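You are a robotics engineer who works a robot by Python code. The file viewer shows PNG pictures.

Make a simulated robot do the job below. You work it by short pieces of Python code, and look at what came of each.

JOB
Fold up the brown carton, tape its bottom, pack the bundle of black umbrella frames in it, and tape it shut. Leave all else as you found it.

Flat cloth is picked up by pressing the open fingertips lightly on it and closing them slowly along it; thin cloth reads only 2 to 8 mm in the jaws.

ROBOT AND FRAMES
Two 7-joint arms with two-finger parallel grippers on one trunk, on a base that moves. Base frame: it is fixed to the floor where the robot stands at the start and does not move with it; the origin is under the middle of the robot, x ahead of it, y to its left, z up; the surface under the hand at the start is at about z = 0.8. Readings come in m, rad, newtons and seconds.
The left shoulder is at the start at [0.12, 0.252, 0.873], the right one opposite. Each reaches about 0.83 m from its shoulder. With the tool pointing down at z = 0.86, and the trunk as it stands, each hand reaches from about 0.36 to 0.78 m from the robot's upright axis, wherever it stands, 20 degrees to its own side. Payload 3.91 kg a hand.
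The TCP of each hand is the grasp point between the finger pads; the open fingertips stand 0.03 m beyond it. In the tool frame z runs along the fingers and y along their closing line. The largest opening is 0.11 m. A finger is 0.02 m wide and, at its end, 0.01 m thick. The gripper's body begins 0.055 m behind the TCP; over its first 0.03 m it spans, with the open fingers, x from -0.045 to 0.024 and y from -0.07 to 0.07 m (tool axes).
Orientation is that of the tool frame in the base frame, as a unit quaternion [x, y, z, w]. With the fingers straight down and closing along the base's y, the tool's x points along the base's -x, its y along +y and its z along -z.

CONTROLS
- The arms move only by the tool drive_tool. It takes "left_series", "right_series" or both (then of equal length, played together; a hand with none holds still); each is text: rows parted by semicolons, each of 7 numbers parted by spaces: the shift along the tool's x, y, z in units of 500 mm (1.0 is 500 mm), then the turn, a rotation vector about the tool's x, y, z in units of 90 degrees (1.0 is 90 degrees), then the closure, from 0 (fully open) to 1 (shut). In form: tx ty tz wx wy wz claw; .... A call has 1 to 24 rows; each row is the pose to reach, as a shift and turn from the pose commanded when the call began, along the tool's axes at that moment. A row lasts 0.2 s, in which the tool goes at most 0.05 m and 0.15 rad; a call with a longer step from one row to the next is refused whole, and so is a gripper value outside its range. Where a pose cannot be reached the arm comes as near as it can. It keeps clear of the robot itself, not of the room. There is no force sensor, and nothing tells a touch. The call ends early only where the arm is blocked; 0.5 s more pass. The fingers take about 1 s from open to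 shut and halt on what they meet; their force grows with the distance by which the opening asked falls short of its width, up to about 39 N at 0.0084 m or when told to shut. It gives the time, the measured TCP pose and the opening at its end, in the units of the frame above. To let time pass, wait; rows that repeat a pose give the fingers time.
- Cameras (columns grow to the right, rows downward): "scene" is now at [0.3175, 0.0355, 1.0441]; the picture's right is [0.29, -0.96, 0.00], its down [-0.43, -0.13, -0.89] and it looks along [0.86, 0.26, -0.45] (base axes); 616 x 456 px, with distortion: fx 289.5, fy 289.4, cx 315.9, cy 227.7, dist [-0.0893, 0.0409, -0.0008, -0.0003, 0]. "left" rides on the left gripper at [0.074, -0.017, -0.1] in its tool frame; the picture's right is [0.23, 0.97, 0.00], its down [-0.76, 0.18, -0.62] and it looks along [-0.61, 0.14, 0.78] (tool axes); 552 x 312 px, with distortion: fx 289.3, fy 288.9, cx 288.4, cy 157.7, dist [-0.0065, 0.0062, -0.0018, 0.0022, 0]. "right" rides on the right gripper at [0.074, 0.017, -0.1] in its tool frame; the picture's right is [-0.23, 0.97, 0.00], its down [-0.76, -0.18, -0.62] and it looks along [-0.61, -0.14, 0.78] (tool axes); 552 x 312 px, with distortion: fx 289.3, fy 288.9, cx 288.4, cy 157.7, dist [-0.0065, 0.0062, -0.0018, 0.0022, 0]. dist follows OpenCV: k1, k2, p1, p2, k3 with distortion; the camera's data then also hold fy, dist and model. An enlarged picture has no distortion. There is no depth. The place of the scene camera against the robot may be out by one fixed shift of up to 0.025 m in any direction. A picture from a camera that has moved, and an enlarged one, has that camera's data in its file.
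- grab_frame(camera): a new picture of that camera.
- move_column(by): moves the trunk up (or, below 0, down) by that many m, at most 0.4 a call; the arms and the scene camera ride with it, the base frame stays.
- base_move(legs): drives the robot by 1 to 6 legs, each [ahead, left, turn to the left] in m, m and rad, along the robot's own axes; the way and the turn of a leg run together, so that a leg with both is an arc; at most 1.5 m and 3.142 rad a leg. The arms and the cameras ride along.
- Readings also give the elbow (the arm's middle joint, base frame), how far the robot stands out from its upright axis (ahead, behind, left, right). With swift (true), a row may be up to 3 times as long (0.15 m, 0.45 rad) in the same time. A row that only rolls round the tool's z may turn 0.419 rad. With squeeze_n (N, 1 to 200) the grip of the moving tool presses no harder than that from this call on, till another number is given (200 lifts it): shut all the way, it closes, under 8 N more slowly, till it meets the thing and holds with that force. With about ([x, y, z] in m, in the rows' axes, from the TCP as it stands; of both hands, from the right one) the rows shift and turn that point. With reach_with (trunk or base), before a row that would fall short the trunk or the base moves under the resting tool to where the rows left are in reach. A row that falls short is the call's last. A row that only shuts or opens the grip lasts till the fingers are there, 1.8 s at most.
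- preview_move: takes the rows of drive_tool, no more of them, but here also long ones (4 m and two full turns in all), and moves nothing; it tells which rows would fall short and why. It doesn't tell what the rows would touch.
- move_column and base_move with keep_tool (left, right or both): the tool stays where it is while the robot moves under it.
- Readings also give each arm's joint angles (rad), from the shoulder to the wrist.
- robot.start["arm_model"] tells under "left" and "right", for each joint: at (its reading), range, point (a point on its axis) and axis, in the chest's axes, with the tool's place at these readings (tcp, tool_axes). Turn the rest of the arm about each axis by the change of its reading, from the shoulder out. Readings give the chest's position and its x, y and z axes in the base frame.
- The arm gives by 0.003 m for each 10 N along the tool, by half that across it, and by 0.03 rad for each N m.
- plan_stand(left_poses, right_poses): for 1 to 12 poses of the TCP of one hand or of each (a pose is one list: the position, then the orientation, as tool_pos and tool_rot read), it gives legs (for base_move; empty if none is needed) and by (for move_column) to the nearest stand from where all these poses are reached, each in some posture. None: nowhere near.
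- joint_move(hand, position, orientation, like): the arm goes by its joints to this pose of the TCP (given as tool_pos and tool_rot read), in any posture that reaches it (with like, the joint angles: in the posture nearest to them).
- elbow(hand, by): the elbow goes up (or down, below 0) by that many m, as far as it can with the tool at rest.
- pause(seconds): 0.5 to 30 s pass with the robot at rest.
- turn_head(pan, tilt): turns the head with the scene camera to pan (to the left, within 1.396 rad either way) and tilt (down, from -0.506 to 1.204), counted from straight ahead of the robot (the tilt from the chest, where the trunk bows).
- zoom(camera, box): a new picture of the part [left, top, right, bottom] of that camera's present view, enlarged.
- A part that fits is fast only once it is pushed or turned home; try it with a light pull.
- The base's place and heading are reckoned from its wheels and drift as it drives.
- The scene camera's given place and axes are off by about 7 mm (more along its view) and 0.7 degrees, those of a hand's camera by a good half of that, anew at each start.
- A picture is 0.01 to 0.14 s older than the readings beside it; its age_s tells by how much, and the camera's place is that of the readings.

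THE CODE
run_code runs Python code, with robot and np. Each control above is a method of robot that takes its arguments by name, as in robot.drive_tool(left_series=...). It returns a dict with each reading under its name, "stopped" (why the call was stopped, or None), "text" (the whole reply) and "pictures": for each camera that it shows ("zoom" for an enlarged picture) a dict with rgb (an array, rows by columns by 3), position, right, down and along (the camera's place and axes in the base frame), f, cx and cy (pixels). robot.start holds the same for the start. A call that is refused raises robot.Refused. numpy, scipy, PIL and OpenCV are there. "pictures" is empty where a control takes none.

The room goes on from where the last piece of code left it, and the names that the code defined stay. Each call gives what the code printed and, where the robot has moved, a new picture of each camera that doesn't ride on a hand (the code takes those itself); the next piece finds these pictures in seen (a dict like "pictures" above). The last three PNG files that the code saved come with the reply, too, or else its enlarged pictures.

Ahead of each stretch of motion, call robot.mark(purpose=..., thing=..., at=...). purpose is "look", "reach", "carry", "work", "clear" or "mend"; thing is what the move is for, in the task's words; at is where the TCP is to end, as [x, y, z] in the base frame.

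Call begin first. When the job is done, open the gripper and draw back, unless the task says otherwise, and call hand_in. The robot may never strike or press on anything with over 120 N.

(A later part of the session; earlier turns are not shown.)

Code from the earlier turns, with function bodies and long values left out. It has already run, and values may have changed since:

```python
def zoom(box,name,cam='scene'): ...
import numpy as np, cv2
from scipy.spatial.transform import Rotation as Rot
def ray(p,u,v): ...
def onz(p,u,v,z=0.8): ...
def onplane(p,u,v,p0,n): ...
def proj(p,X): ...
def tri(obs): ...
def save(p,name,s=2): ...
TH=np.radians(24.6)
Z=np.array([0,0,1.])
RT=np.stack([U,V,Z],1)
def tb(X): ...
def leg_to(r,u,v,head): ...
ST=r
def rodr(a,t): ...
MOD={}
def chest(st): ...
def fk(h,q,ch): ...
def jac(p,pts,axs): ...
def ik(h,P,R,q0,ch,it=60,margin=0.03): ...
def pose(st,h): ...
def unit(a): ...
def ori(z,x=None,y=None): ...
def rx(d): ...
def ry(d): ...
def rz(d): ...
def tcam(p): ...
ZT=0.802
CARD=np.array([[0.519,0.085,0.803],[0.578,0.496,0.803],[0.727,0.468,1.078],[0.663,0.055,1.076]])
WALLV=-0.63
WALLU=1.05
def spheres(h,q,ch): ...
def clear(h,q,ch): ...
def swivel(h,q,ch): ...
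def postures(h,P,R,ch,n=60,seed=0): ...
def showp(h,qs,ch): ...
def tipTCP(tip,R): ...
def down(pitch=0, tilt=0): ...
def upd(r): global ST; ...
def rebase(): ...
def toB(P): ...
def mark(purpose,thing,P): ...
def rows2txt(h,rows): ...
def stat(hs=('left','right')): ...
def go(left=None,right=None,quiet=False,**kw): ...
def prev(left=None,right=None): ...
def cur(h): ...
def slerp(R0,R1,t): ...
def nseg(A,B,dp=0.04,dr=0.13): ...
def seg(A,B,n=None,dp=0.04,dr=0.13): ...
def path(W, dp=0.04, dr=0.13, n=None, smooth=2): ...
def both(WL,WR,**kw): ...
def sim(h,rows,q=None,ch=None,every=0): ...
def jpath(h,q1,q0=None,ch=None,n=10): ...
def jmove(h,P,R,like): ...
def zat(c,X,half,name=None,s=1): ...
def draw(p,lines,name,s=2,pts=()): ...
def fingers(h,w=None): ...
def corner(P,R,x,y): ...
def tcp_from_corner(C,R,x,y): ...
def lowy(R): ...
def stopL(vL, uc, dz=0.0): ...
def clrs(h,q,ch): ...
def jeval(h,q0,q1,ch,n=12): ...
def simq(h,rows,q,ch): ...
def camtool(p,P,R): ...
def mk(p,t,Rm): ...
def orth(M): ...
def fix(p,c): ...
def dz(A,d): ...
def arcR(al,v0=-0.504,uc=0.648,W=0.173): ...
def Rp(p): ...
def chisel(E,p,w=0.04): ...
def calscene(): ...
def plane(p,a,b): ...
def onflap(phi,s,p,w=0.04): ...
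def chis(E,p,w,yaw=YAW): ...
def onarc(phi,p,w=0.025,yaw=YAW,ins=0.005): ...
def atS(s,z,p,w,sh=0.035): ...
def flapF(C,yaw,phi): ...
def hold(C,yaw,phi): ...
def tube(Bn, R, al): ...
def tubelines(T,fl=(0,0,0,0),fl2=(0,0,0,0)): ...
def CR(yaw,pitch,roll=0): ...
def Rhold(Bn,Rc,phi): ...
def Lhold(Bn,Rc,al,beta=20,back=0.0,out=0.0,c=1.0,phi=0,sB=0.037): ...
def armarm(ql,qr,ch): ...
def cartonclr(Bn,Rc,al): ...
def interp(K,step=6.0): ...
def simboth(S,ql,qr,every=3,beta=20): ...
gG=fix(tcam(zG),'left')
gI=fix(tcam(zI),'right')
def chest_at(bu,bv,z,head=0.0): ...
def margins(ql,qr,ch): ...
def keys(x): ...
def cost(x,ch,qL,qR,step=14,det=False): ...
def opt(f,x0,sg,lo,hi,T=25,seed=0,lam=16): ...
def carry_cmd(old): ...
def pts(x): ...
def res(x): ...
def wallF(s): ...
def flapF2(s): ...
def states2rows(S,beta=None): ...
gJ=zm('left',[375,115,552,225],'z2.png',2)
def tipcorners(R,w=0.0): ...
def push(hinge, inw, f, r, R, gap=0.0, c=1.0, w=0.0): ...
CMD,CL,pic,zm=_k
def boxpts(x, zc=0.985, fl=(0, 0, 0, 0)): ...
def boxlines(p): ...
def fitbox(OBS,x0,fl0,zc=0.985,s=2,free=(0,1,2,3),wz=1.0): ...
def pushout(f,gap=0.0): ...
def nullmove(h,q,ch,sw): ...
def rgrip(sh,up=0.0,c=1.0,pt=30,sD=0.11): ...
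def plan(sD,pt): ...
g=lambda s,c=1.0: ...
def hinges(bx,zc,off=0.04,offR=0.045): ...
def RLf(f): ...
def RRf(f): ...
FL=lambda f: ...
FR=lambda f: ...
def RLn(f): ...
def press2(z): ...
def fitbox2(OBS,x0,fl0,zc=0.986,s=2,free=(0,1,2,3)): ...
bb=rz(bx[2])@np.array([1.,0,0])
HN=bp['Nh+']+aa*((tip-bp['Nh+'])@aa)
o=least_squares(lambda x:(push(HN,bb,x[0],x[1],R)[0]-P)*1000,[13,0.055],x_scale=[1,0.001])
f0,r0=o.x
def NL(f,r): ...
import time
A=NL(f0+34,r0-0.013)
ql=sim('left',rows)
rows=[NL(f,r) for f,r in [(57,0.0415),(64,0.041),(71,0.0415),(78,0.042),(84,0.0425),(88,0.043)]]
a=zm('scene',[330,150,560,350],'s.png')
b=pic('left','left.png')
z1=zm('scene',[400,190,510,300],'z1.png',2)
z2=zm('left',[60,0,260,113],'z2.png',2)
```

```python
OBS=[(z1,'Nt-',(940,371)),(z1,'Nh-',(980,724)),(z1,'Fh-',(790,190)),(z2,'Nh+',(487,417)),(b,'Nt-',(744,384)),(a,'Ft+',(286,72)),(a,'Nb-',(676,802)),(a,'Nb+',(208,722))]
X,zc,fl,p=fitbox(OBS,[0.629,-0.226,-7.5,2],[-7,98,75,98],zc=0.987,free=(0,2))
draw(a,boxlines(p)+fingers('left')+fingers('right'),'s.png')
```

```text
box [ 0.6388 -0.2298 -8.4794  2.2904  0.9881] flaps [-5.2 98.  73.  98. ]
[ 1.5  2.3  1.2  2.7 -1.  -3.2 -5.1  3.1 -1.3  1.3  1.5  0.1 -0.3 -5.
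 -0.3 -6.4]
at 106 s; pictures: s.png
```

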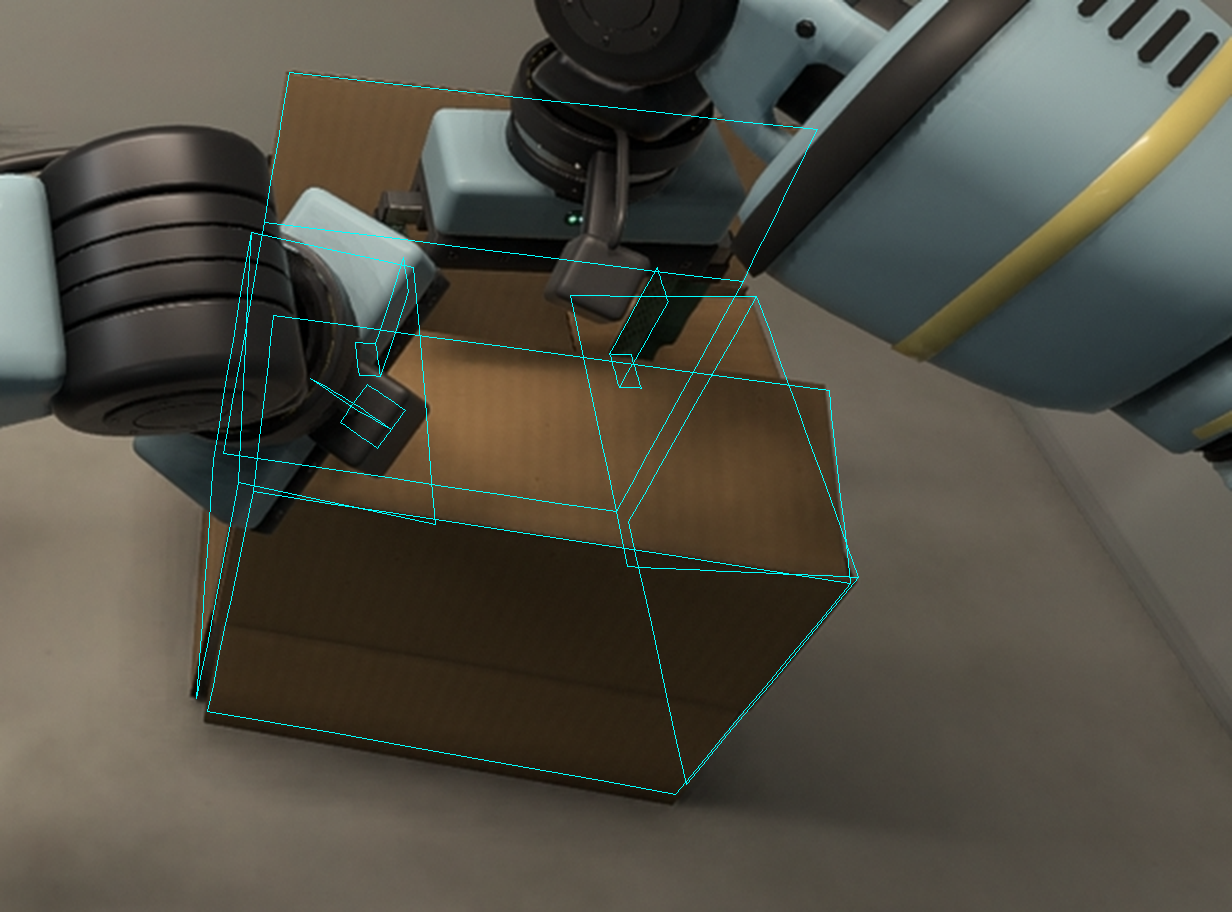

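```python
P,Rl=pose(ST,'left')
a_=rz(X[2])@np.array([0,1.,0]); inw=np.cross(a_,Z)
H=(p['Nh+']+p['Nh-'])/2; tip=P+0.03*Rl[:,2]; H=H+a_*((tip-H)@a_)
k=tipcorners(Rl,0.0); f=np.radians(fl[2]); e=np.sin(f)*inw+np.cos(f)*Z; nr=-np.cos(f)*inw+np.sin(f)*Z
print(np.round([[(tip+x-H)@e,(tip+x-H)@nr] for x in k],4), H)
```

```text
[[ 0.0284 -0.0003]
 [ 0.0437  0.009 ]
 [ 0.0399 -0.0039]
 [ 0.0552  0.0055]] [ 0.5604 -0.1494  0.9881]
at 106 s; pictures: none, as the robot has not moved
```

```python
A=cur('left'); B=dz(A,-0.003*inw-0.009*Z)
mark('work','near long bottom flap of the carton',B[0])
go(left=seg(A,B,2))
a=zm('scene',[330,150,560,350],'s.png',2); b=pic('left','left.png'); c=pic('right','right.png')
```

```text
left P [ 0.5849 -0.1404  1.0163] err mm [ 2.5 -0.4  6. ] deg [-0.3 -0.4  0.5] w 0.0 q [ 1.36  0.18 -1.45  1.67  0.73 -1.09 -0.8 ] sw 73 clr [0.089 0.445 0.212 0.583]
t 106.6 chest [ 0.098  -0.0283  1.2579] out [0.587, 0.28, 0.34, 0.466]
at 107 s; pictures: scene, s.png, left.png, right.png
```

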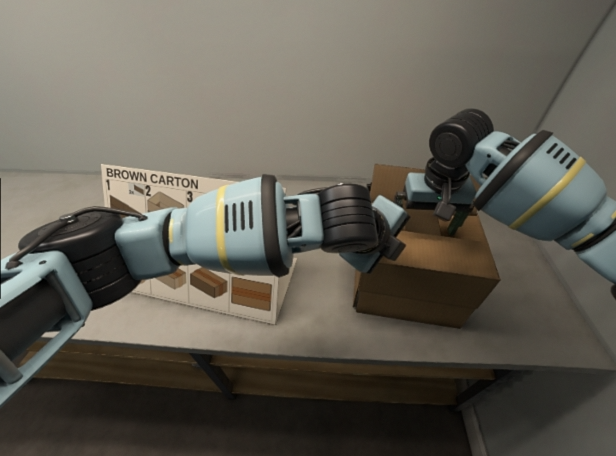

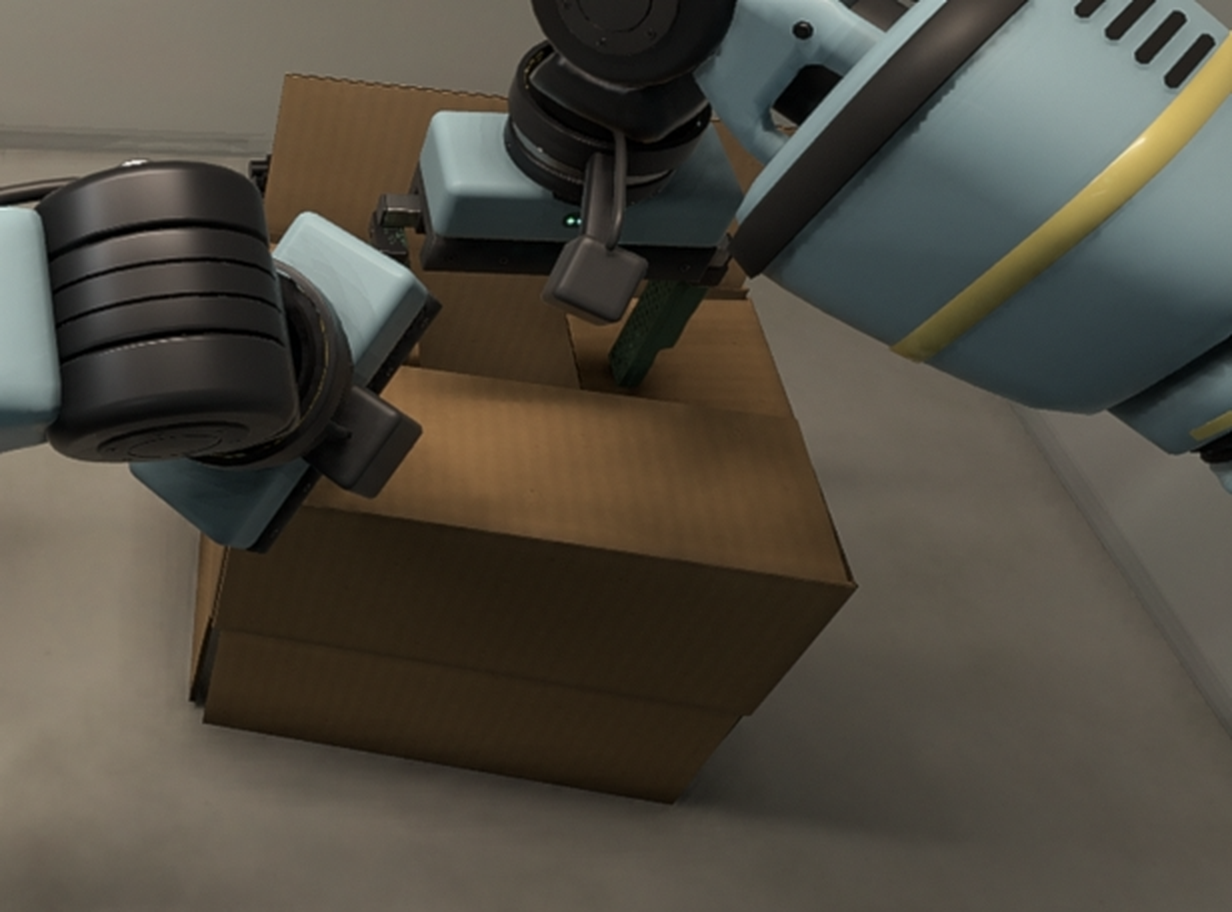

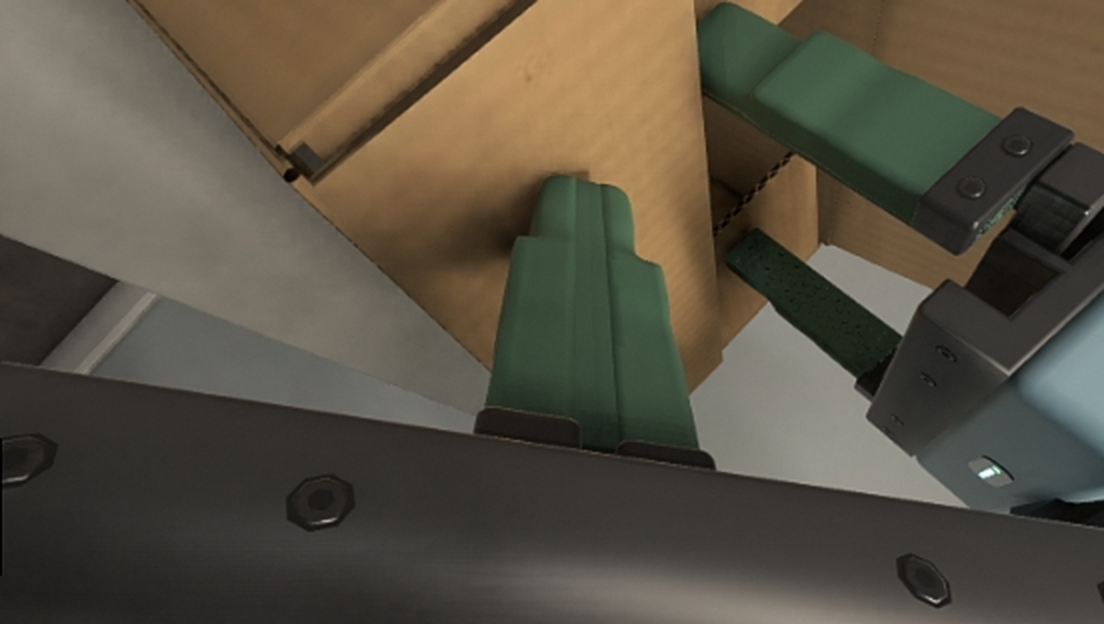

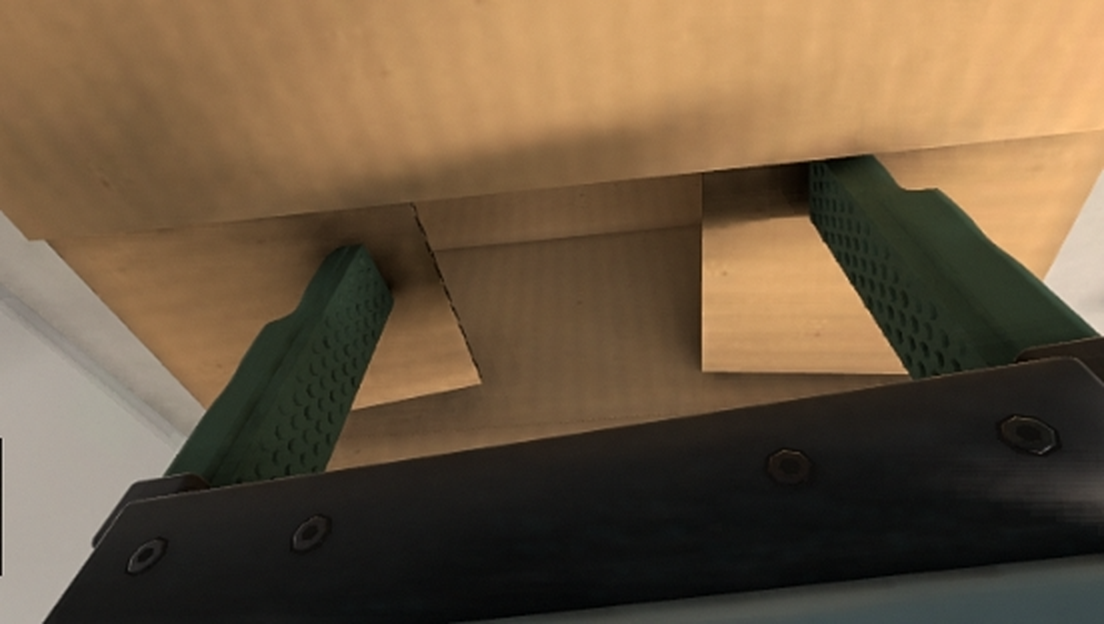

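```python
ch=chest(ST)
for h in ('left','right'):
    p_,R_,pts,axs=fk(h,np.array(ST[h+'_joint angles']),ch)
    print(h,np.round(pts,3).tolist(),np.round(np.linalg.norm(np.diff(np.vstack([pts,p_]),axis=0),axis=1),3)); print(MOD[h]['rng'].tolist())
print(ch); print(chest_at(0.11,-0.03,1.258))
for nm in ['gG','gH','gI','gJ']: print(nm,globals()[nm]['rgb'].shape,globals()[nm]['position'])
save(gG,'z1.png',2); save(gI,'z2.png',2); save(gJ,'z3.png',2)
```

```text
left [[0.119, 0.154, 1.255], [0.119, 0.224, 1.255], [0.211, 0.241, 1.22], [0.432, 0.253, 1.141], [0.471, 0.158, 1.14], [0.495, -0.049, 1.157], [0.521, -0.076, 1.117]] [0.07  0.1   0.235 0.103 0.209 0.055 0.135]
[[-1.15192, 2.96706], [-0.40143, 2.56563], [-2.56563, 2.56563], [0.03491, 2.51327], [-2.86234, 2.86234], [-2.00713, 2.00713], [-3.00197, 3.00197]]
right [[0.117, -0.21, 1.255], [0.116, -0.28, 1.255], [0.197, -0.328, 1.22], [0.402, -0.416, 1.146], [0.492, -0.367, 1.154], [0.638, -0.224, 1.197], [0.642, -0.224, 1.142]] [0.07  0.1   0.235 0.103 0.209 0.055 0.135]
[[-1.15192, 2.96706], [-0.40143, 2.56563], [-2.56563, 2.56563], [0.03491, 2.51327], [-2.86234, 2.86234], [-2.00713, 2.00713], [-3.00197, 3.00197]]
(array([ 0.098 , -0.0283,  1.2579]), array([[ 0.9883,  0.0058,  0.1524],
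       [-0.0057,  1.    , -0.0008],
       [-0.1524, -0.0001,  0.9883]]))
(array([ 0.1252, -0.03  ,  1.258 ]), array([[ 0.9535,  0.    ,  0.3014],
       [ 0.    ,  1.    ,  0.    ],
       [-0.3014,  0.    ,  0.9535]]))
gG (315, 552, 3) [0.4606 0.1962 1.4305]
gH (315, 552, 3) [0.447  0.2189 1.4291]
gI (315, 552, 3) [ 0.544  -0.2189  1.4071]
gJ (315, 552, 3) [ 0.5778 -0.1286  1.1529]
at 107 s; pictures: z1.png, z2.png, z3.png
```

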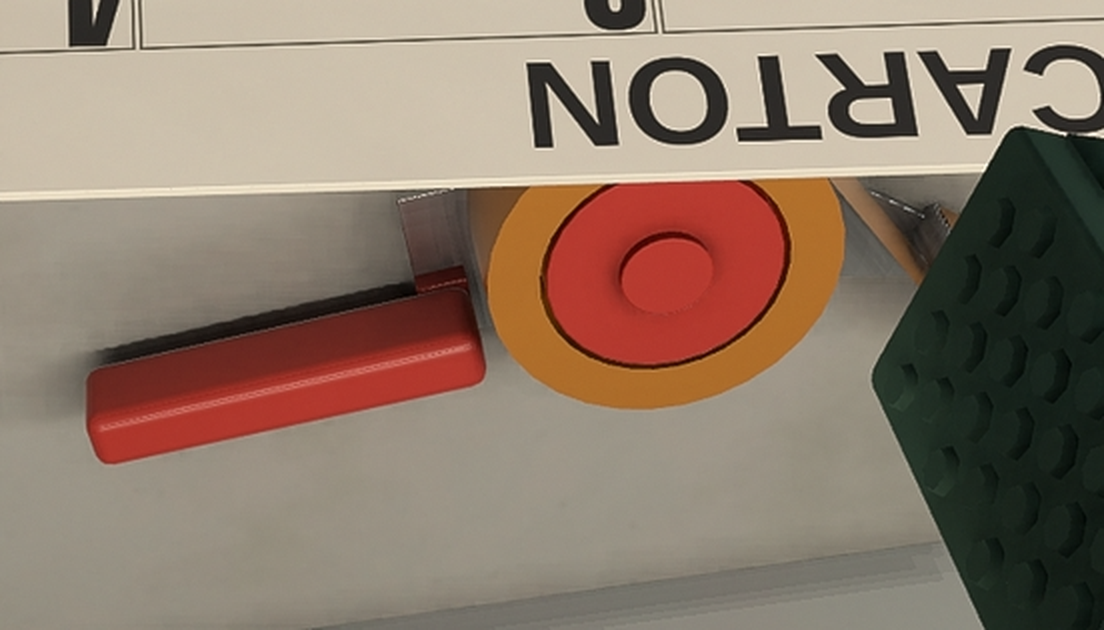

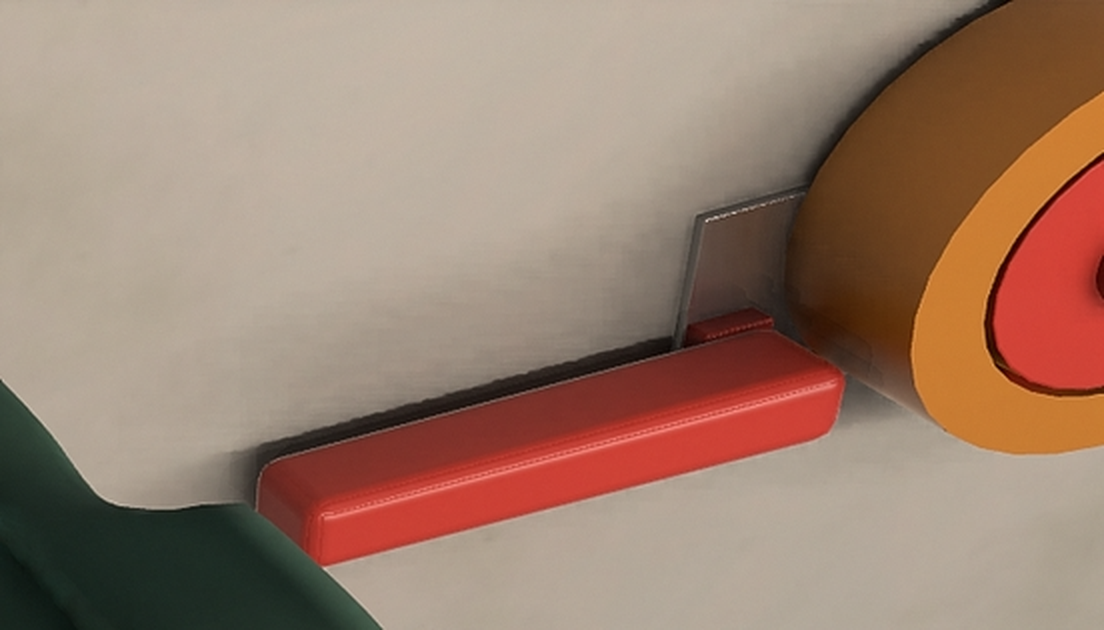

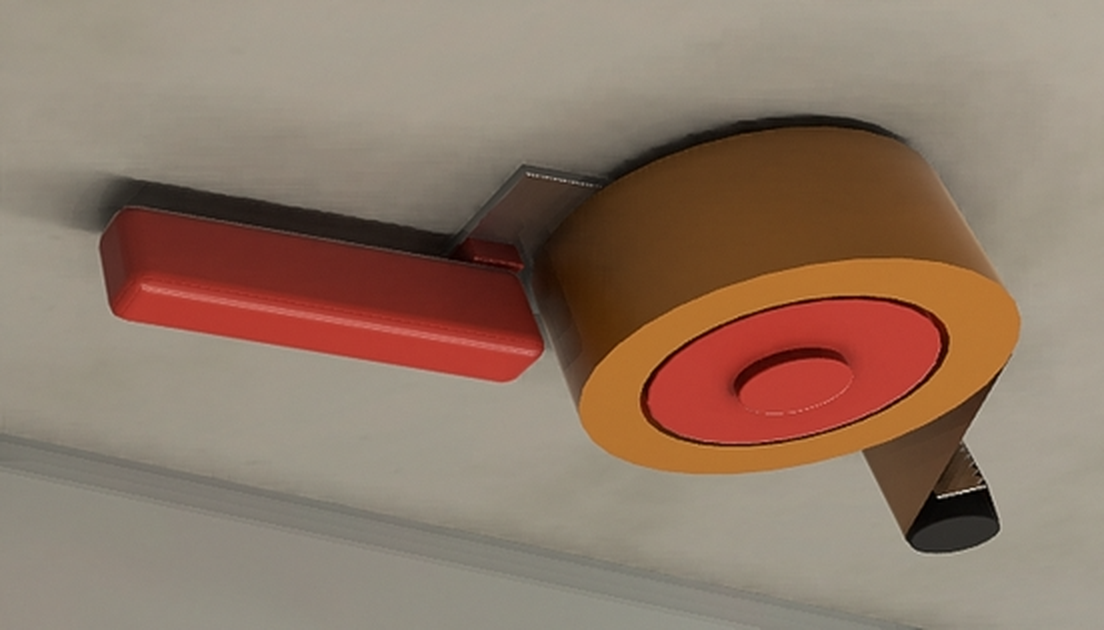

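```python
src='''
RR=0.012
def gunR(T,g):
    T=np.array(T,float); a=np.radians(g); f=T*np.cos(a)-Z*np.sin(a); h=T*np.sin(a)+Z*np.cos(a); return np.stack([f,h,np.cross(h,f)],1)   # columns f,h,n (left-handed on purpose)
def grip(beta,side,hg=0.2,fg=-0.046,ng=0.003):
    b=np.radians(beta); z=np.array([0,-np.sin(b),-np.cos(b)]); x=side*np.array([0,-np.cos(b),np.sin(b)]); y=-np.cross(z,x)
    return np.array([fg,hg,ng]),np.stack([x,y,z],1)
def guntool(C,G,gr): return (C+G@gr[0],G@gr[1],1.0)
def stroke(C,T,zt,g=(20,20,25,50,50,20),tab=0.05,hl=0.1254):
    C=np.array([C[0],C[1],0.]); T=np.array(T,float); S=[]
    far=C-T*hl+Z*zt; near=C+T*hl+Z*zt
    for t in np.linspace(0,1,3): S.append((far-T*RR-Z*tab*(1-t),g[0]+(g[1]-g[0])*t))
    for t in np.linspace(0,1,7): S.append((far*(1-t)+near*t+Z*RR,g[1]+(g[2]-g[1])*t))
    for t in np.linspace(0,1,4): S.append((near+T*RR-Z*tab*t,g[2]+(g[3]-g[2])*min(1,0.4+t)))
    for t in np.linspace(0.33,1,3): S.append((near+T*RR-Z*tab,g[4]+(g[5]-g[4])*t))
    return S
def chestm(bu,bv,z,head=0.0):
    x=np.interp(z,[0.8865,1.186,1.258],[0.102,0.032,-0.012]); p=np.interp(z,[0.8865,1.186,1.258],[42.6,22.4,8.8])
    return (np.array([bu,bv,0])+rz(head)@np.array([x,0,z]), rz(head)@ry(p))
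def bestrun(h,rows,ch,n=14,seed=0):
    best=None
    for q0 in postures(h,rows[0][0],rows[0][1],ch,n=n,seed=seed):
        q,w,e=simq(h,rows,q0,ch); s=min(w[0]-0.0,w[1],w[2],w[3]*0.25)-20*e
        if best is None or s>best[0]: best=(s,q0,q,w,e)
    return best
'''
open('lib7.py','w').write(src); exec(src)
print(np.linalg.det(gunR([-1,0,0],20)@grip(35,1)[1]))
t0=time.time()
for yaw in (0,-20):
  T=rz(yaw)@np.array([-1.,0,0])
  for C in ((0.63,-0.22),(0.66,-0.14)):
    for bu,bv in ((0.11,-0.03),(0.0,0.05)):
      for beta,side in ((35,1),(45,-1)):
        gr=grip(beta,side); rows=[guntool(c,gunR(T,g),gr) for c,g in stroke(C,T,0.99)]
        b_=bestrun('right',rows,chestm(bu,bv,1.258),n=10)
        print(yaw,C,(bu,bv),beta,side,None if b_ is None else (round(b_[0],3),np.round(b_[1],2).tolist(),b_[3].tolist(),b_[4]))
print(time.time()-t0)
```

```text
1.0
0 (0.63, -0.22) (0.11, -0.03) 35 1 (np.float64(-1.02), [1.34, -0.12, 0.65, 0.96, 0.39, -1.97, -1.78], [0.322, 0.115, 0.169, 0.03], 0.0514)
0 (0.63, -0.22) (0.11, -0.03) 45 -1 (np.float64(-1.55), [1.9, -0.35, 1.89, 1.05, -1.05, -1.72, 0.77], [0.324, 0.176, 0.255, 0.03], 0.0779)
0 (0.63, -0.22) (0.0, 0.05) 35 1 None
0 (0.63, -0.22) (0.0, 0.05) 45 -1 None
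0 (0.66, -0.14) (0.11, -0.03) 35 1 (np.float64(-0.966), [1.43, -0.21, 0.69, 0.75, 0.28, -1.76, -1.78], [0.25, 0.219, 0.154, 0.03], 0.0487)
0 (0.66, -0.14) (0.11, -0.03) 45 -1 (np.float64(-1.418), [1.57, -0.37, 1.09, 0.84, -0.31, -1.76, 1.21], [0.252, 0.187, 0.156, 0.03], 0.0713)
0 (0.66, -0.14) (0.0, 0.05) 35 1 None
0 (0.66, -0.14) (0.0, 0.05) 45 -1 None
-20 (0.63, -0.22) (0.11, -0.03) 35 1 (np.float64(-2.119), [1.3, -0.28, 0.86, 1.33, 0.11, -1.94, -1.72], [0.288, 0.185, 0.156, 0.03], 0.1063)
-20 (0.63, -0.22) (0.11, -0.03) 45 -1 (np.float64(-2.371), [1.12, 0.43, -0.3, 1.36, -2.04, 1.5, -1.0], [0.266, 0.122, 0.151, 0.03], 0.1189)
-20 (0.63, -0.22) (0.0, 0.05) 35 1 None
-20 (0.63, -0.22) (0.0, 0.05) 45 -1 None
-20 (0.66, -0.14) (0.11, -0.03) 35 1 (np.float64(-1.116), [1.24, -0.3, 0.61, 1.22, 0.25, -1.74, -1.54], [0.255, 0.25, 0.153, 0.03], 0.0562)
-20 (0.66, -0.14) (0.11, -0.03) 45 -1 (np.float64(-1.04), [1.3, -0.37, 0.66, 1.23, -0.03, -1.75, 1.58], [0.259, 0.243, 0.151, 0.03], 0.0524)
-20 (0.66, -0.14) (0.0, 0.05) 35 1 None
-20 (0.66, -0.14) (0.0, 0.05) 45 -1 None
41.54690766334534
at 107 s; pictures: none, as the robot has not moved
```

```python
src='''
def brod(a,t):
    K=np.array([[0,-a[2],a[1]],[a[2],0,-a[0]],[-a[1],a[0],0]]); return np.eye(3)+np.sin(t)[:,None,None]*K+(1-np.cos(t))[:,None,None]*(K@K)
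def brz(d): return brod(np.array([0,0,1.]),np.radians(d))
def bry(d): return brod(np.array([0,1.,0]),np.radians(d))
def brx(d): return brod(np.array([1.,0,0]),np.radians(d))
def bmv(R,v): return (R@v[...,None])[...,0]
def bfk(h,q,ch):
    m=MOD[h]; R=ch[1]; t=ch[0]; pts=[]; axs=[]
    for i in range(7):
        pts.append(R@m['pt'][i]+t); axs.append(R@m['ax'][i])
        Ri=brod(m['ax'][i],q[:,i]-m['at'][i]); t=t+bmv(R,m['pt'][i]-Ri@m['pt'][i]); R=R@Ri
    return R@m['tcp']+t,R@m['R'],np.stack(pts,1),np.stack(axs,1)
def blog(R):
    v=0.5*np.stack([R[:,2,1]-R[:,1,2],R[:,0,2]-R[:,2,0],R[:,1,0]-R[:,0,1]],1); s=np.linalg.norm(v,axis=1); c=(np.trace(R,axis1=1,axis2=2)-1)/2
    return v*(np.arctan2(s,c)/np.maximum(s,1e-9))[:,None]
def bik(h,P,R,q,ch,it=3,margin=0.0):
    rg=MOD[h]['rng']
    for k in range(it+1):
        F=bfk(h,q,ch); p,Rr,pts,axs=F
        e=np.concatenate([P-p,0.3*blog(R@Rr.transpose(0,2,1))],1)
        if k==it: break
        J=np.concatenate([np.cross(axs,p[:,None]-pts),0.3*axs],2)
        dq=bmv(J,np.linalg.solve(J.transpose(0,2,1)@J+1e-4*np.eye(6),e[...,None])[...,0])
        dq*=np.minimum(1,0.5/np.maximum(np.abs(dq).max(1),1e-9))[:,None]
        q=np.clip(q+dq,rg[:,0]-0.3,rg[:,1]+0.3)
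    return q,np.linalg.norm(e,axis=1),F
def bchest(bu,bv,z,head):
    x=np.interp(z,[0.8865,1.186,1.258],[0.102,0.032,-0.012]); p=np.interp(z,[0.8865,1.186,1.258],[42.6,22.4,8.8]); Rz=brz(head)
    return (np.stack([bu,bv,0*bu],1)+bmv(Rz,np.stack([x,0*x,z],1)),Rz@bry(p))
SR=np.array([0.06,0.06,0.06,0.07,0.062,0.062,0.066,0.06,0.05,0.04,0.033,0.036,0.033,0.026,0.014,0.014])
def bsph(h,F,w=0.0):
    p,R,pts,axs=F; S=[pts[:,1]*(1-t)+pts[:,3]*t for t in np.linspace(0.3,1,4)]+[pts[:,3]*(1-t)+pts[:,5]*t for t in np.linspace(0.2,1,5)]
    for v in ([0,0,-0.135],[-0.01,-0.04,-0.082],[-0.01,0,-0.082],[-0.01,0.04,-0.082],[0.074,-0.017 if h=='left' else 0.017,-0.11],[0,w/2+0.006,-0.025],[0,-w/2-0.006,-0.025]): S.append(p+R@np.array(v))
    return np.stack(S,1)
_e1=unit(CARD[1]-CARD[0]); _e2=CARD[3]-CARD[0]; _e2=_e2-_e1*(_e2@_e1); _l2=np.linalg.norm(_e2); _e2/=_l2; _l1=np.linalg.norm(CARD[1]-CARD[0]); _e3=np.cross(_e1,_e2)
def dcard(C):
    d=C-CARD[0]; a=d@_e1; b=d@_e2; c=d@_e3
    return np.sqrt((a-np.clip(a,-0.008,_l1))**2+(b-np.clip(b,0,_l2))**2+c*c)
def denv(C,r):
    dt=np.hypot(np.maximum(0.447-C[...,0],0),np.maximum(C[...,2]-ZT,0))
    return (dcard(C)-r).min(1),np.minimum((C[...,1]-WALLV-r).min(1),(WALLU-C[...,0]-r).min(1)),(dt-r).min(1)
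def dself(S,ch):
    B=np.stack([ch[0]+ch[1]@np.array(v) for v in ([0,0,0.0],[0,0,-0.12],[0,0,-0.25],[0.03,0,0.2])],1)
    return (np.linalg.norm(S[:,4:,None]-B[:,None],axis=3)-SR[4:,None]-0.125).min((1,2))
def dbox(S,r,C,T,zt,hl=0.1254,hw=0.091):
    d=S-C[:,None]; a=(d*T[:,None]).sum(2); b=(d*np.cross(Z,T)[:,None]).sum(2)
    v=np.stack([np.abs(a)-hl,np.abs(b)-hw,S[...,2]-zt],2); return (np.linalg.norm(np.maximum(v,0),axis=2)+np.minimum(v.max(2),0)-r).min(1)
def dss(A,ra,B,rb): return (np.linalg.norm(A[:,:,None]-B[:,None],axis=3)-ra[:,None]-rb[None]).min((1,2))
def jm(h,q):
    rg=MOD[h]['rng']; return np.minimum(q-rg[:,0],rg[:,1]-q).min(1)
GS=np.array([[0,0,0],[-0.02,0.035,0],[-0.065,0.102,0],[-0.046,0.18,0],[-0.046,0.225,0],[-0.046,0.275,0]]); GR=np.array([0.026,0.03,0.056,0.02,0.02,0.02])
def cem(f,lo,hi,N=1500,T=40,seed=0,x0=None,s0=None,el=60,say=True):
    rs=np.random.RandomState(seed); lo=np.array(lo,float); hi=np.array(hi,float); t0=time.time(); g=0
    X=rs.uniform(lo,hi,(N,len(lo))) if x0 is None else np.clip(x0+s0*(hi-lo)*rs.randn(N,len(lo)),lo,hi)
    EX=np.zeros((0,len(lo))); ES=np.zeros(0)
    while time.time()-t0<T:
        s,X=f(X); X=np.vstack([X,EX]); s=np.r_[s,ES]; i=np.argsort(-s)[:el]; EX,ES=X[i],s[i]; g+=1
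        a,b,c=rs.randint(0,el,(3,N)); sc=rs.choice([0.3,0.6,1.0],N)[:,None]
        X=np.clip(EX[a]+sc*0.6*(EX[b]-EX[c])+sc*0.04*(hi-lo)*rs.randn(N,len(lo))*(rs.rand(N,len(lo))<0.3),lo,hi)
    if say: print('gens',g,'best %.4f'%ES[0])
    return EX[0]
'''
open('lib8.py','w').write(src); exec(src)
RGr=MOD['right']['rng']; RGl=MOD['left']['rng']
def bgun(T,g):
    a=np.radians(g); f=T*np.cos(a)-Z*np.sin(a); h=T*np.sin(a)+Z*np.cos(a); return np.stack([f,h,np.cross(h,f)],2)
def bgrip(beta,side):
    b=np.radians(beta); z=np.stack([0*b,-np.sin(b),-np.cos(b)],1); x=side*np.stack([0*b,-np.cos(b),np.sin(b)],1); return np.stack([x,-np.cross(z,x),z],2)
def stroke1(zt,g=(15,15,20,48,20),tab=0.05,hl=0.1254):
    return [(-hl-RR,zt-tab,g[0]),(-hl-RR,zt,g[1]),(-hl+0.02,zt+RR,g[1]),(-0.05,zt+RR,g[1]),(0.0,zt+RR,g[2]),(0.06,zt+RR,g[2]),(hl,zt+RR,g[2]+8),(hl+RR,zt-0.02,g[3]),(hl+RR,zt-tab,g[3]),(hl+RR,zt-tab,g[4])]
def evalR(X,side,zt,det=False):
    ch=bchest(X[:,0],X[:,1],X[:,2],X[:,3]); C=np.c_[X[:,4:6],0*X[:,0]]; T=brz(X[:,6])@np.array([-1.,0,0]); Rg=bgrip(X[:,7],side); q=X[:,8:15]; M=[]; SS=[]
    for i,(s,z,g) in enumerate(stroke1(zt)):
        G=bgun(T,g); O=C+T*s+Z*z; q,e,F=bik('right',O+G@np.array([-0.046,0.2,0.003]),G@Rg,q,ch,it=8 if i==0 else 3)
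        if i==0: X=X.copy(); X[:,8:15]=q
        S=bsph('right',F,0.022); Gs=O[:,None]+(G@GS.T).transpose(0,2,1); a=denv(S,SR); b=denv(Gs,GR)
        M.append(np.stack([np.minimum(a[0],b[0]),np.minimum(a[1],b[1]),a[2],dself(S,ch),dbox(S,SR,C,T,zt),0.25*jm('right',q),0.2*(q[:,3]-0.35),0.1-10*e],1)); SS.append(np.concatenate([S,Gs],1))
    return np.stack(M,1),SS,X,ch,C,T
def fR(side,zt):
    def f(X):
        M,SS,X,ch,C,T=evalR(X,side,zt); return M.min((1,2)),X
    return f
RES={}
for phi in (-20,-45,-70,-98):
    lo=[-0.15,-0.2,1.05,-25,0.58,-0.40,phi,0]+list(RGr[:,0]); hi=[0.13,0.2,1.258,25,0.75,-0.15,phi+0.01,40]+list(RGr[:,1])
    x=cem(fR(1,0.99),lo,hi,N=600,T=12); RES[phi]=x; print(phi,np.round(x,2).tolist(),np.round(evalR(x[None],1,0.99)[0][0].min(0),3))
```

```text
gens 35 best 0.0705
-20 [0.13, -0.2, 1.26, 2.75, 0.7, -0.15, -19.99, 6.5, 1.25, -0.03, -0.17, 0.7, 1.46, -1.06, -1.52] [0.121 0.103 0.14  0.091 0.07  0.071 0.071 0.1  ]
gens 38 best 0.1000
-45 [-0.15, -0.19, 1.08, 24.99, 0.62, -0.15, -45.0, 19.75, 1.72, 0.49, -0.08, 1.18, 0.79, -1.22, -0.58] [0.108 0.152 0.122 0.101 0.1   0.102 0.148 0.1  ]
gens 44 best 0.1000
-70 [-0.15, -0.12, 1.05, 21.84, 0.67, -0.29, -69.99, 19.74, 1.79, 0.63, 0.18, 1.17, 0.52, -1.32, -0.59] [0.115 0.116 0.101 0.183 0.1   0.1   0.141 0.1  ]
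gens 45 best 0.0896
-98 [-0.15, 0.08, 1.11, 3.95, 0.58, -0.31, -97.99, 20.59, 1.6, 1.04, -0.51, 1.45, 0.69, -1.06, 0.17] [0.09  0.09  0.246 0.222 0.102 0.121 0.19  0.1  ]
at 107 s; pictures: none, as the robot has not moved
```

```python
src='''
def bslerp(R0,R1,t):
    return Rot.from_rotvec(t*blog(R1@R0.transpose(0,2,1))).as_matrix()@R0
def leftposes(X,C,T,zt,ls,sig):
    n=np.cross(Z,T); lam=np.radians(X[:,16])[:,None]
    zA=-np.cos(lam)*Z-np.sin(lam)*T; yA=ls*n; RA=np.stack([np.cross(yA,zA),yA,zA],2)
    PA=C+T*X[:,15:16]+Z*(zt+0.004)-0.03*zA
    zB=-Z-np.tan(np.radians(X[:,18:19]))*sig*n-np.tan(np.radians(X[:,19:20]))*T; zB/=np.linalg.norm(zB,axis=1)[:,None]
    v=np.cross(zA,zB); s=np.linalg.norm(v,axis=1); RB=Rot.from_rotvec(v/np.maximum(s,1e-9)[:,None]*np.arctan2(s,(zA*zB).sum(1))[:,None]).as_matrix()@RA@brz(X[:,20])
    PB=C+T*X[:,17:18]+sig*0.058*n+Z*(zt+0.007)-0.03*zB
    return PA,RA,PB,RB
def evalB(X,side,zt,ls,sig):
    M,SS,X,ch,C,T=evalR(X,side,zt); PA,RA,PB,RB=leftposes(X,C,T,zt,ls,sig); q=X[:,21:28]; L=[]; rr=np.r_[SR,GR]
    seq=[(PA+0.06*Z,RA,0.11,(0,)),(PA,RA,0.09,(0,1,2)),((PA*2+PB)/3+0.01*Z,bslerp(RA,RB,0.33),0.05,(2,)),((PA+2*PB)/3+0.01*Z,bslerp(RA,RB,0.67),0.02,(2,)),(PB,RB,0.0,range(2,10))]
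    for i,(P,R,w,idx) in enumerate(seq):
        q,e,F=bik('left',P,R,q,ch,it=8 if i==0 else 3)
        if i==0: X[:,21:28]=q
        S=bsph('left',F,w); a=denv(S,SR); dd=np.min([dss(S[:,2:],SR[2:],SS[k][:,2:],rr[2:]) for k in idx],0)
        L.append(np.stack([a[0],a[1],a[2],dself(S,ch),dbox(S[:,:14],SR[:14],C,T,zt)+0.03,0.25*jm('left',q),0.2*(q[:,3]-0.35),0.1-10*e,dd+0.01],1))
    return M,np.stack(L,1),X
def fB(side,zt,ls,sig):
    def f(X):
        M,L,X=evalB(X,side,zt,ls,sig); a=np.c_[M.min(1),L.min(1)]; return a.min(1)+0.05*np.minimum(a,0.1).mean(1),X
    return f
'''
open('lib9.py','w').write(src); exec(src)
def runB(phi,zt,ls,sig,T=25,seed=0,side=1):
    lo=[-0.15,-0.2,1.0,-25,0.58,-0.42,phi[0],0]+list(RGr[:,0])+[-0.02,-30,-0.1,15,-45,-60]+list(RGl[:,0])
    hi=[0.13,0.2,1.258,25,0.75,-0.15,phi[1],35]+list(RGr[:,1])+[0.1,60,0.1,70,45,60]+list(RGl[:,1])
    x=cem(fB(side,zt,ls,sig),lo,hi,N=400,T=T,seed=seed,el=40); M,L,_=evalB(x[None],side,zt,ls,sig)
    print('zt',zt,'ls',ls,'sig',sig,np.round(x[:8],2).tolist(),np.round(x[15:21],2).tolist()); print('  ',np.round(x[8:15],2),np.round(x[21:],2)); print('  ',np.round(M[0].min(0),3),np.round(L[0].min(0),3)); return x
RB_={}
for ls in (1,-1):
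    RB_[ls,-1]=runB((-70,-20),0.99,ls,-1)
    RB_[ls,1]=runB((-100,-85),0.99,ls,1)
```

```text
gens 49 best 0.0475
zt 0.99 ls 1 sig -1 [0.1, -0.12, 1.26, -23.95, 0.66, -0.29, -47.25, 1.01] [0.1, 60.0, -0.01, 43.92, 28.77, 38.49]
   [ 1.26 -0.15 -0.05  0.61 -1.71  1.01  1.5 ] [ 0.34 -0.22 -0.1   2.28  0.12 -1.49  2.82]
   [0.186 0.067 0.22  0.064 0.059 0.046 0.053 0.1  ] [0.044 0.244 0.117 0.061 0.069 0.044 0.129 0.1   0.044]
gens 61 best 0.0556
zt 0.99 ls 1 sig 1 [0.09, 0.06, 1.21, -20.06, 0.59, -0.24, -92.16, 19.97] [0.02, 55.46, 0.04, 69.94, 28.61, 44.14]
   [ 2.01  0.98 -1.74  1.96  0.45 -0.78  1.06] [ 1.09 -0.19 -0.3   1.49  0.77 -1.53  2.54]
   [0.063 0.059 0.246 0.09  0.101 0.052 0.27  0.1  ] [0.056 0.365 0.101 0.118 0.053 0.052 0.22  0.1   0.052]
gens 49 best 0.0526
zt 0.99 ls -1 sig -1 [0.05, -0.04, 1.25, -24.68, 0.61, -0.23, -49.94, 6.89] [0.06, 28.22, 0.04, 43.07, 1.89, 60.0]
   [ 1.85  0.16 -2.23  0.82  0.88  0.62  0.82] [ 2.25  0.45 -2.23  1.84  1.48 -0.75  0.99]
   [0.154 0.049 0.239 0.103 0.071 0.078 0.093 0.099] [0.048 0.263 0.22  0.229 0.096 0.069 0.062 0.081 0.049]
gens 67 best 0.0227
zt 0.99 ls -1 sig 1 [0.13, 0.03, 1.12, -16.24, 0.72, -0.3, -100.0, 24.37] [0.08, 23.44, -0.09, 48.03, 41.22, 18.73]
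   [ 2.67  0.87 -2.08  1.82  0.84 -0.86  1.04] [ 2.09 -0.26 -0.63  0.47 -2.1   1.72  2.33]
   [0.024 0.049 0.253 0.02  0.11  0.027 0.185 0.1  ] [0.026 0.242 0.149 0.128 0.068 0.02  0.024 0.1   0.02 ]
at 107 s; pictures: none, as the robot has not moved
```

```python
G0=np.stack([unit([0.992,0.123,0]),unit([0.123,-0.992,0]),Z],1); O0=np.array([0.932,0.398,0.831])
def bpose(P,R): return toB(P)+[float(x) for x in Rot.from_matrix(RT@R).as_quat()]
def standof(r):
    x,y,h=ST['robot x, y, heading']
    for a,l,t in r.get('legs') or []:
        if abs(t)<1e-6: d=np.array([a,l])
        else: d=np.array([[np.sin(t)/t,-(1-np.cos(t))/t],[(1-np.cos(t))/t,np.sin(t)/t]])@[a,l]
        x+=np.cos(h)*d[0]-np.sin(h)*d[1]; y+=np.sin(h)*d[0]+np.cos(h)*d[1]; h+=t
    return np.round(RT.T@np.array([x,y,0]),3)[:2],round(np.degrees(h-TH),1),r.get('by')
for beta in (0,20,35):
    P,Rg_,_=guntool(O0,G0,grip(beta,1))
    r=robot.plan_stand(right_poses=[bpose(P,Rg_)]); print(beta,np.round(P,3),r['text'][:200].replace('\n',' | '),standof(r))
for u in (0.8,0.85,0.9,0.95,1.0):
    r=robot.plan_stand(right_poses=[bpose([u,-0.2,0.86],ori([0,0,-1],x=[1,0,0]))]); print(u,r['text'][:200].replace('\n',' | '),standof(r))
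```

```text
0 [0.911 0.194 0.834] legs: [[0.075, 0.075, 0.0], [0.0, 0.0, 1.047]] | by: -0.2 (array([0.184, 0.047]), np.float64(59.6), -0.2)
20 [0.911 0.194 0.834] legs: [[0.075, 0.075, 0.0], [0.0, 0.0, 1.047]] | by: -0.2 (array([0.184, 0.047]), np.float64(59.6), -0.2)
35 [0.911 0.194 0.834] legs: [[0.075, 0.0, 0.0], [0.0, 0.0, 1.047]] | by: -0.2 (array([ 0.184, -0.028]), np.float64(59.6), -0.2)
0.8 legs: [[0.075, 0.0, 0.0], [0.0, 0.0, 0.262]] | by: -0.1 (array([ 0.184, -0.028]), np.float64(14.6), -0.1)
0.85 legs: [[0.075, 0.0, 0.0], [0.0, 0.0, 0.524]] | by: -0.1 (array([ 0.184, -0.028]), np.float64(29.7), -0.1)
0.9 legs: [[0.075, 0.0, 0.0], [0.0, 0.0, 0.524]] | by: -0.3 (array([ 0.184, -0.028]), np.float64(29.7), -0.3)
0.95 legs: [[0.075, -0.075, 0.0], [0.0, 0.0, 1.047]] | by: -0.2 (array([ 0.183, -0.103]), np.float64(59.6), -0.2)
1.0 legs: [[0.075, -0.075, 0.0], [0.0, 0.0, 1.047]] | by: -0.2 (array([ 0.183, -0.103]), np.float64(59.6), -0.2)
at 107 s; pictures: scene
```

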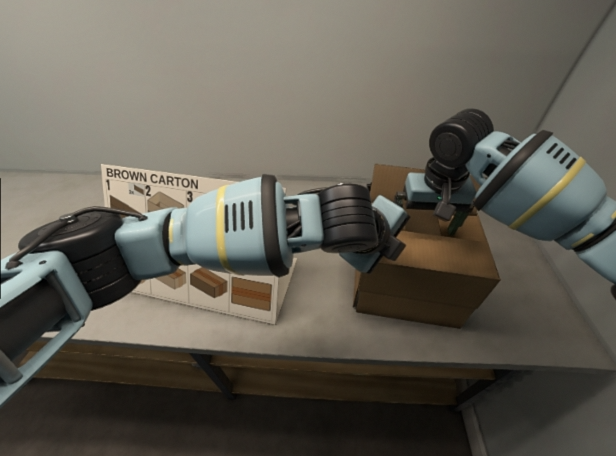

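```python
src='''
def evalF(X,Cc,side=1):
    N=len(X); ch=bchest(X[:,0],X[:,1],X[:,2],X[:,3]); Rg=bgrip(X[:,4],side); q=X[:,5:12]; M=[]
    C=np.tile([Cc[0],Cc[1],0.],(N,1)); T=np.tile(rz(Cc[2])@[0,1.,0],(N,1)); G=np.tile(G0,(N,1,1))
    for i,(d,yw) in enumerate((([0,0,0],0),([0,0,0.07],0),([-0.02,-0.05,0.17],0),([-0.07,-0.12,0.28],0))):
        O=O0+np.array(d); q,e,F=bik('right',O+G@np.array([-0.046,0.2,0.003]),G@Rg,q,ch,it=8 if i==0 else 3)
        if i==0: X=X.copy(); X[:,5:12]=q
        S=bsph('right',F,0.06); a=denv(S[:,:10],SR[:10])
        M.append(np.stack([a[0],a[1],a[2],dself(S,ch),dbox(S,SR,C,T,1.06),0.25*jm('right',q),0.2*(q[:,3]-0.3),0.1-10*e],1))
    return np.stack(M,1),X
def fF(Cc,side=1):
    def f(X):
        M,X=evalF(X,Cc,side); a=M.min(1); return a.min(1)+0.05*np.minimum(a,0.1).mean(1),X
    return f
'''
open('lib10.py','w').write(src); exec(src)
RF={}
for hd in (25,45,60):
  for be in (10,25):
    lo=[0.05,-0.15,0.89,0,be]+list(RGr[:,0]); hi=[0.185,0.4,1.258,hd,be+0.01]+list(RGr[:,1])
    x=cem(fF((0.635,-0.23,-8.5)),lo,hi,N=400,T=7,el=40,say=False); RF[hd,be]=x; print(hd,be,np.round(x,2).tolist(),np.round(evalF(x[None],(0.635,-0.23,-8.5))[0][0].min(0),3))
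```

```text
25 10 [0.18, 0.4, 1.15, 25.0, 10.0, -0.84, 2.44, 0.29, 1.04, -0.39, 0.88, -1.59] [0.032 0.085 0.125 0.338 0.187 0.032 0.147 0.1  ]
25 25 [0.18, 0.23, 1.09, 25.0, 25.01, -0.78, 2.44, 0.74, 1.13, -0.58, 0.94, -1.3] [0.032 0.079 0.114 0.314 0.032 0.032 0.166 0.1  ]
45 10 [0.18, 0.26, 1.19, 45.0, 10.0, -0.78, 2.14, 0.24, 1.31, -0.67, 0.69, -1.23] [0.085 0.085 0.125 0.364 0.164 0.093 0.201 0.099]
45 25 [0.18, 0.16, 1.17, 45.0, 25.0, -0.81, 2.21, 0.32, 1.27, -0.28, 0.64, -1.48] [0.079 0.079 0.114 0.351 0.1   0.086 0.194 0.099]
60 10 [0.18, 0.07, 1.19, 60.0, 10.0, -0.75, 2.07, 0.29, 1.34, 2.31, -0.68, 2.26] [0.094 0.085 0.125 0.365 0.1   0.1   0.207 0.099]
60 25 [0.18, 0.17, 1.26, 60.0, 25.0, 1.32, 1.33, -1.94, 1.12, 2.45, -0.67, 1.76] [0.084 0.079 0.114 0.399 0.1   0.103 0.164 0.1  ]
at 107 s; pictures: none, as the robot has not moved
```

```python
def runB2(zt,ls,sig,Cb,phi,T=25,seed=0,side=1,be=(10,30),x0=None):
    lo=[-0.15,-0.2,1.0,-30,Cb[0],Cb[2],phi[0],be[0]]+list(RGr[:,0])+[-0.02,-30,-0.1,15,-60,-90]+list(RGl[:,0])
    hi=[0.16,0.25,1.258,30,Cb[1],Cb[3],phi[1],be[1]]+list(RGr[:,1])+[0.1,60,0.1,75,60,90]+list(RGl[:,1])
    x=cem(fB(side,zt,ls,sig),lo,hi,N=400,T=T,seed=seed,el=40,x0=x0,s0=0.05); M,L,_=evalB(x[None],side,zt,ls,sig)
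    print('zt',zt,'ls',ls,'sig',sig,np.round(x[:8],2).tolist(),np.round(x[15:21],2).tolist()); print('  ',np.round(x[8:15],2),np.round(x[21:],2)); print('  ',np.round(M[0].min(0),3),np.round(L[0].min(0),3)); return x
R2={}
for ls,sig,sd in ((1,1,0),(1,1,1),(-1,1,0),(-1,-1,0)):
    R2[ls,sig,sd]=runB2(0.99,ls,sig,(0.635,0.6351,-0.23,-0.2299),(-98.5,-98.4),T=25,seed=sd)
```

```text
gens 63 best 0.0216
zt 0.99 ls 1 sig 1 [0.08, 0.1, 1.18, -12.62, 0.64, -0.23, -98.4, 29.98] [0.05, 42.45, -0.1, 50.37, 59.99, 30.87]
   [ 2.13  1.08 -1.58  1.92  0.77 -1.07  0.83] [ 1.71 -0.21 -0.68  0.82 -1.96  1.44 -0.72]
   [0.018 0.096 0.261 0.102 0.123 0.073 0.219 0.1  ] [0.027 0.323 0.151 0.161 0.047 0.019 0.094 0.1   0.019]
gens 50 best 0.0218
zt 0.99 ls 1 sig 1 [0.12, 0.1, 1.25, -11.73, 0.64, -0.23, -98.46, 30.0] [0.09, 32.77, 0.05, 72.66, 15.44, 32.32]
   [ 1.93  1.14 -1.79  1.98  0.59 -0.97  1.01] [ 1.34 -0.28 -0.48  0.89  0.8  -1.62  2.35]
   [0.018 0.095 0.261 0.164 0.123 0.073 0.228 0.1  ] [0.045 0.319 0.158 0.119 0.069 0.029 0.102 0.1   0.068]
gens 51 best 0.0221
zt 0.99 ls -1 sig 1 [0.16, 0.12, 1.26, -22.15, 0.64, -0.23, -98.4, 30.0] [0.07, 20.72, 0.09, 75.0, 37.76, -72.86]
   [ 1.6   0.96 -1.46  1.85  0.61 -0.92  0.8 ] [ 1.54 -0.01 -1.18  0.99  1.33 -1.46 -0.4 ]
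   [0.018 0.13  0.261 0.158 0.123 0.061 0.229 0.1  ] [0.061 0.327 0.137 0.127 0.077 0.098 0.124 0.095 0.049]
gens 61 best 0.0208
zt 0.99 ls -1 sig -1 [0.16, 0.09, 1.16, -30.0, 0.64, -0.23, -98.46, 12.07] [0.08, -22.82, 0.1, 43.15, 53.43, -36.23]
   [ 1.47  0.72 -0.83  2.04  0.42 -1.04  0.55] [ 2.45 -0.17 -2.17  0.88  2.22 -1.78 -0.36]
   [0.017 0.107 0.216 0.042 0.083 0.039 0.268 0.1  ] [0.017 0.164 0.188 0.101 0.079 0.021 0.107 0.1   0.017]
at 107 s; pictures: none, as the robot has not moved
```

```python
R3={}
for zt,ls,sd in ((0.99,-1,0),(0.99,1,0),(0.905,-1,0),(0.905,1,0)):
    R3[zt,ls,sd]=runB2(zt,ls,1,(0.585,0.66,-0.36,-0.23),(-100,-78),T=40,seed=sd)
```

```text
gens 84 best -0.0075
zt 0.99 ls -1 sig 1 [0.08, 0.09, 1.19, -30.0, 0.62, -0.27, -78.34, 30.0] [0.04, 47.03, -0.02, 15.0, 60.0, 45.27]
   [ 1.68  0.47 -0.9   1.32  1.06 -0.95 -0.19] [ 1.27 -0.   -0.42  1.64  0.63 -1.6  -0.12]
   [0.103 0.137 0.262 0.067 0.123 0.083 0.185 0.1  ] [ 0.053  0.358  0.088  0.222  0.029  0.1    0.257  0.1   -0.012]
gens 64 best 0.0346
zt 0.99 ls 1 sig 1 [0.0, 0.0, 1.12, -11.14, 0.64, -0.29, -95.1, 28.65] [0.09, 41.33, -0.1, 54.05, 60.0, -24.85]
   [ 2.54  0.85 -1.91  1.67 -2.17  0.92 -2.31] [ 1.99 -0.08 -0.77  0.65 -1.74  1.5  -0.82]
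   [0.046 0.032 0.259 0.039 0.12  0.032 0.155 0.1  ] [0.045 0.268 0.136 0.165 0.041 0.031 0.059 0.1   0.032]
gens 66 best 0.0557
zt 0.905 ls -1 sig 1 [-0.01, 0.02, 1.1, -25.37, 0.62, -0.34, -85.46, 19.89] [0.07, 14.87, 0.01, 74.21, 57.03, -24.12]
   [ 2.29  0.57 -1.87  1.28  1.02 -0.32  0.56] [ 1.92 -0.18 -0.47  0.66  0.63 -1.8  -0.52]
   [0.087 0.053 0.161 0.057 0.1   0.052 0.18  0.1  ] [0.101 0.264 0.052 0.17  0.073 0.052 0.062 0.099 0.052]
gens 74 best 0.0190
zt 0.905 ls 1 sig 1 [-0.08, -0.07, 1.04, -11.84, 0.65, -0.32, -84.48, 15.85] [0.05, 60.0, -0.1, 51.73, 60.0, -34.77]
   [ 2.55  0.56 -2.06  1.27  0.82 -0.39  0.97] [ 1.96 -0.05 -0.51  0.6  -1.8   1.25 -0.91]
   [0.054 0.016 0.155 0.018 0.091 0.016 0.15  0.1  ] [0.058 0.223 0.088 0.159 0.032 0.017 0.051 0.1   0.017]
at 107 s; pictures: none, as the robot has not moved
```

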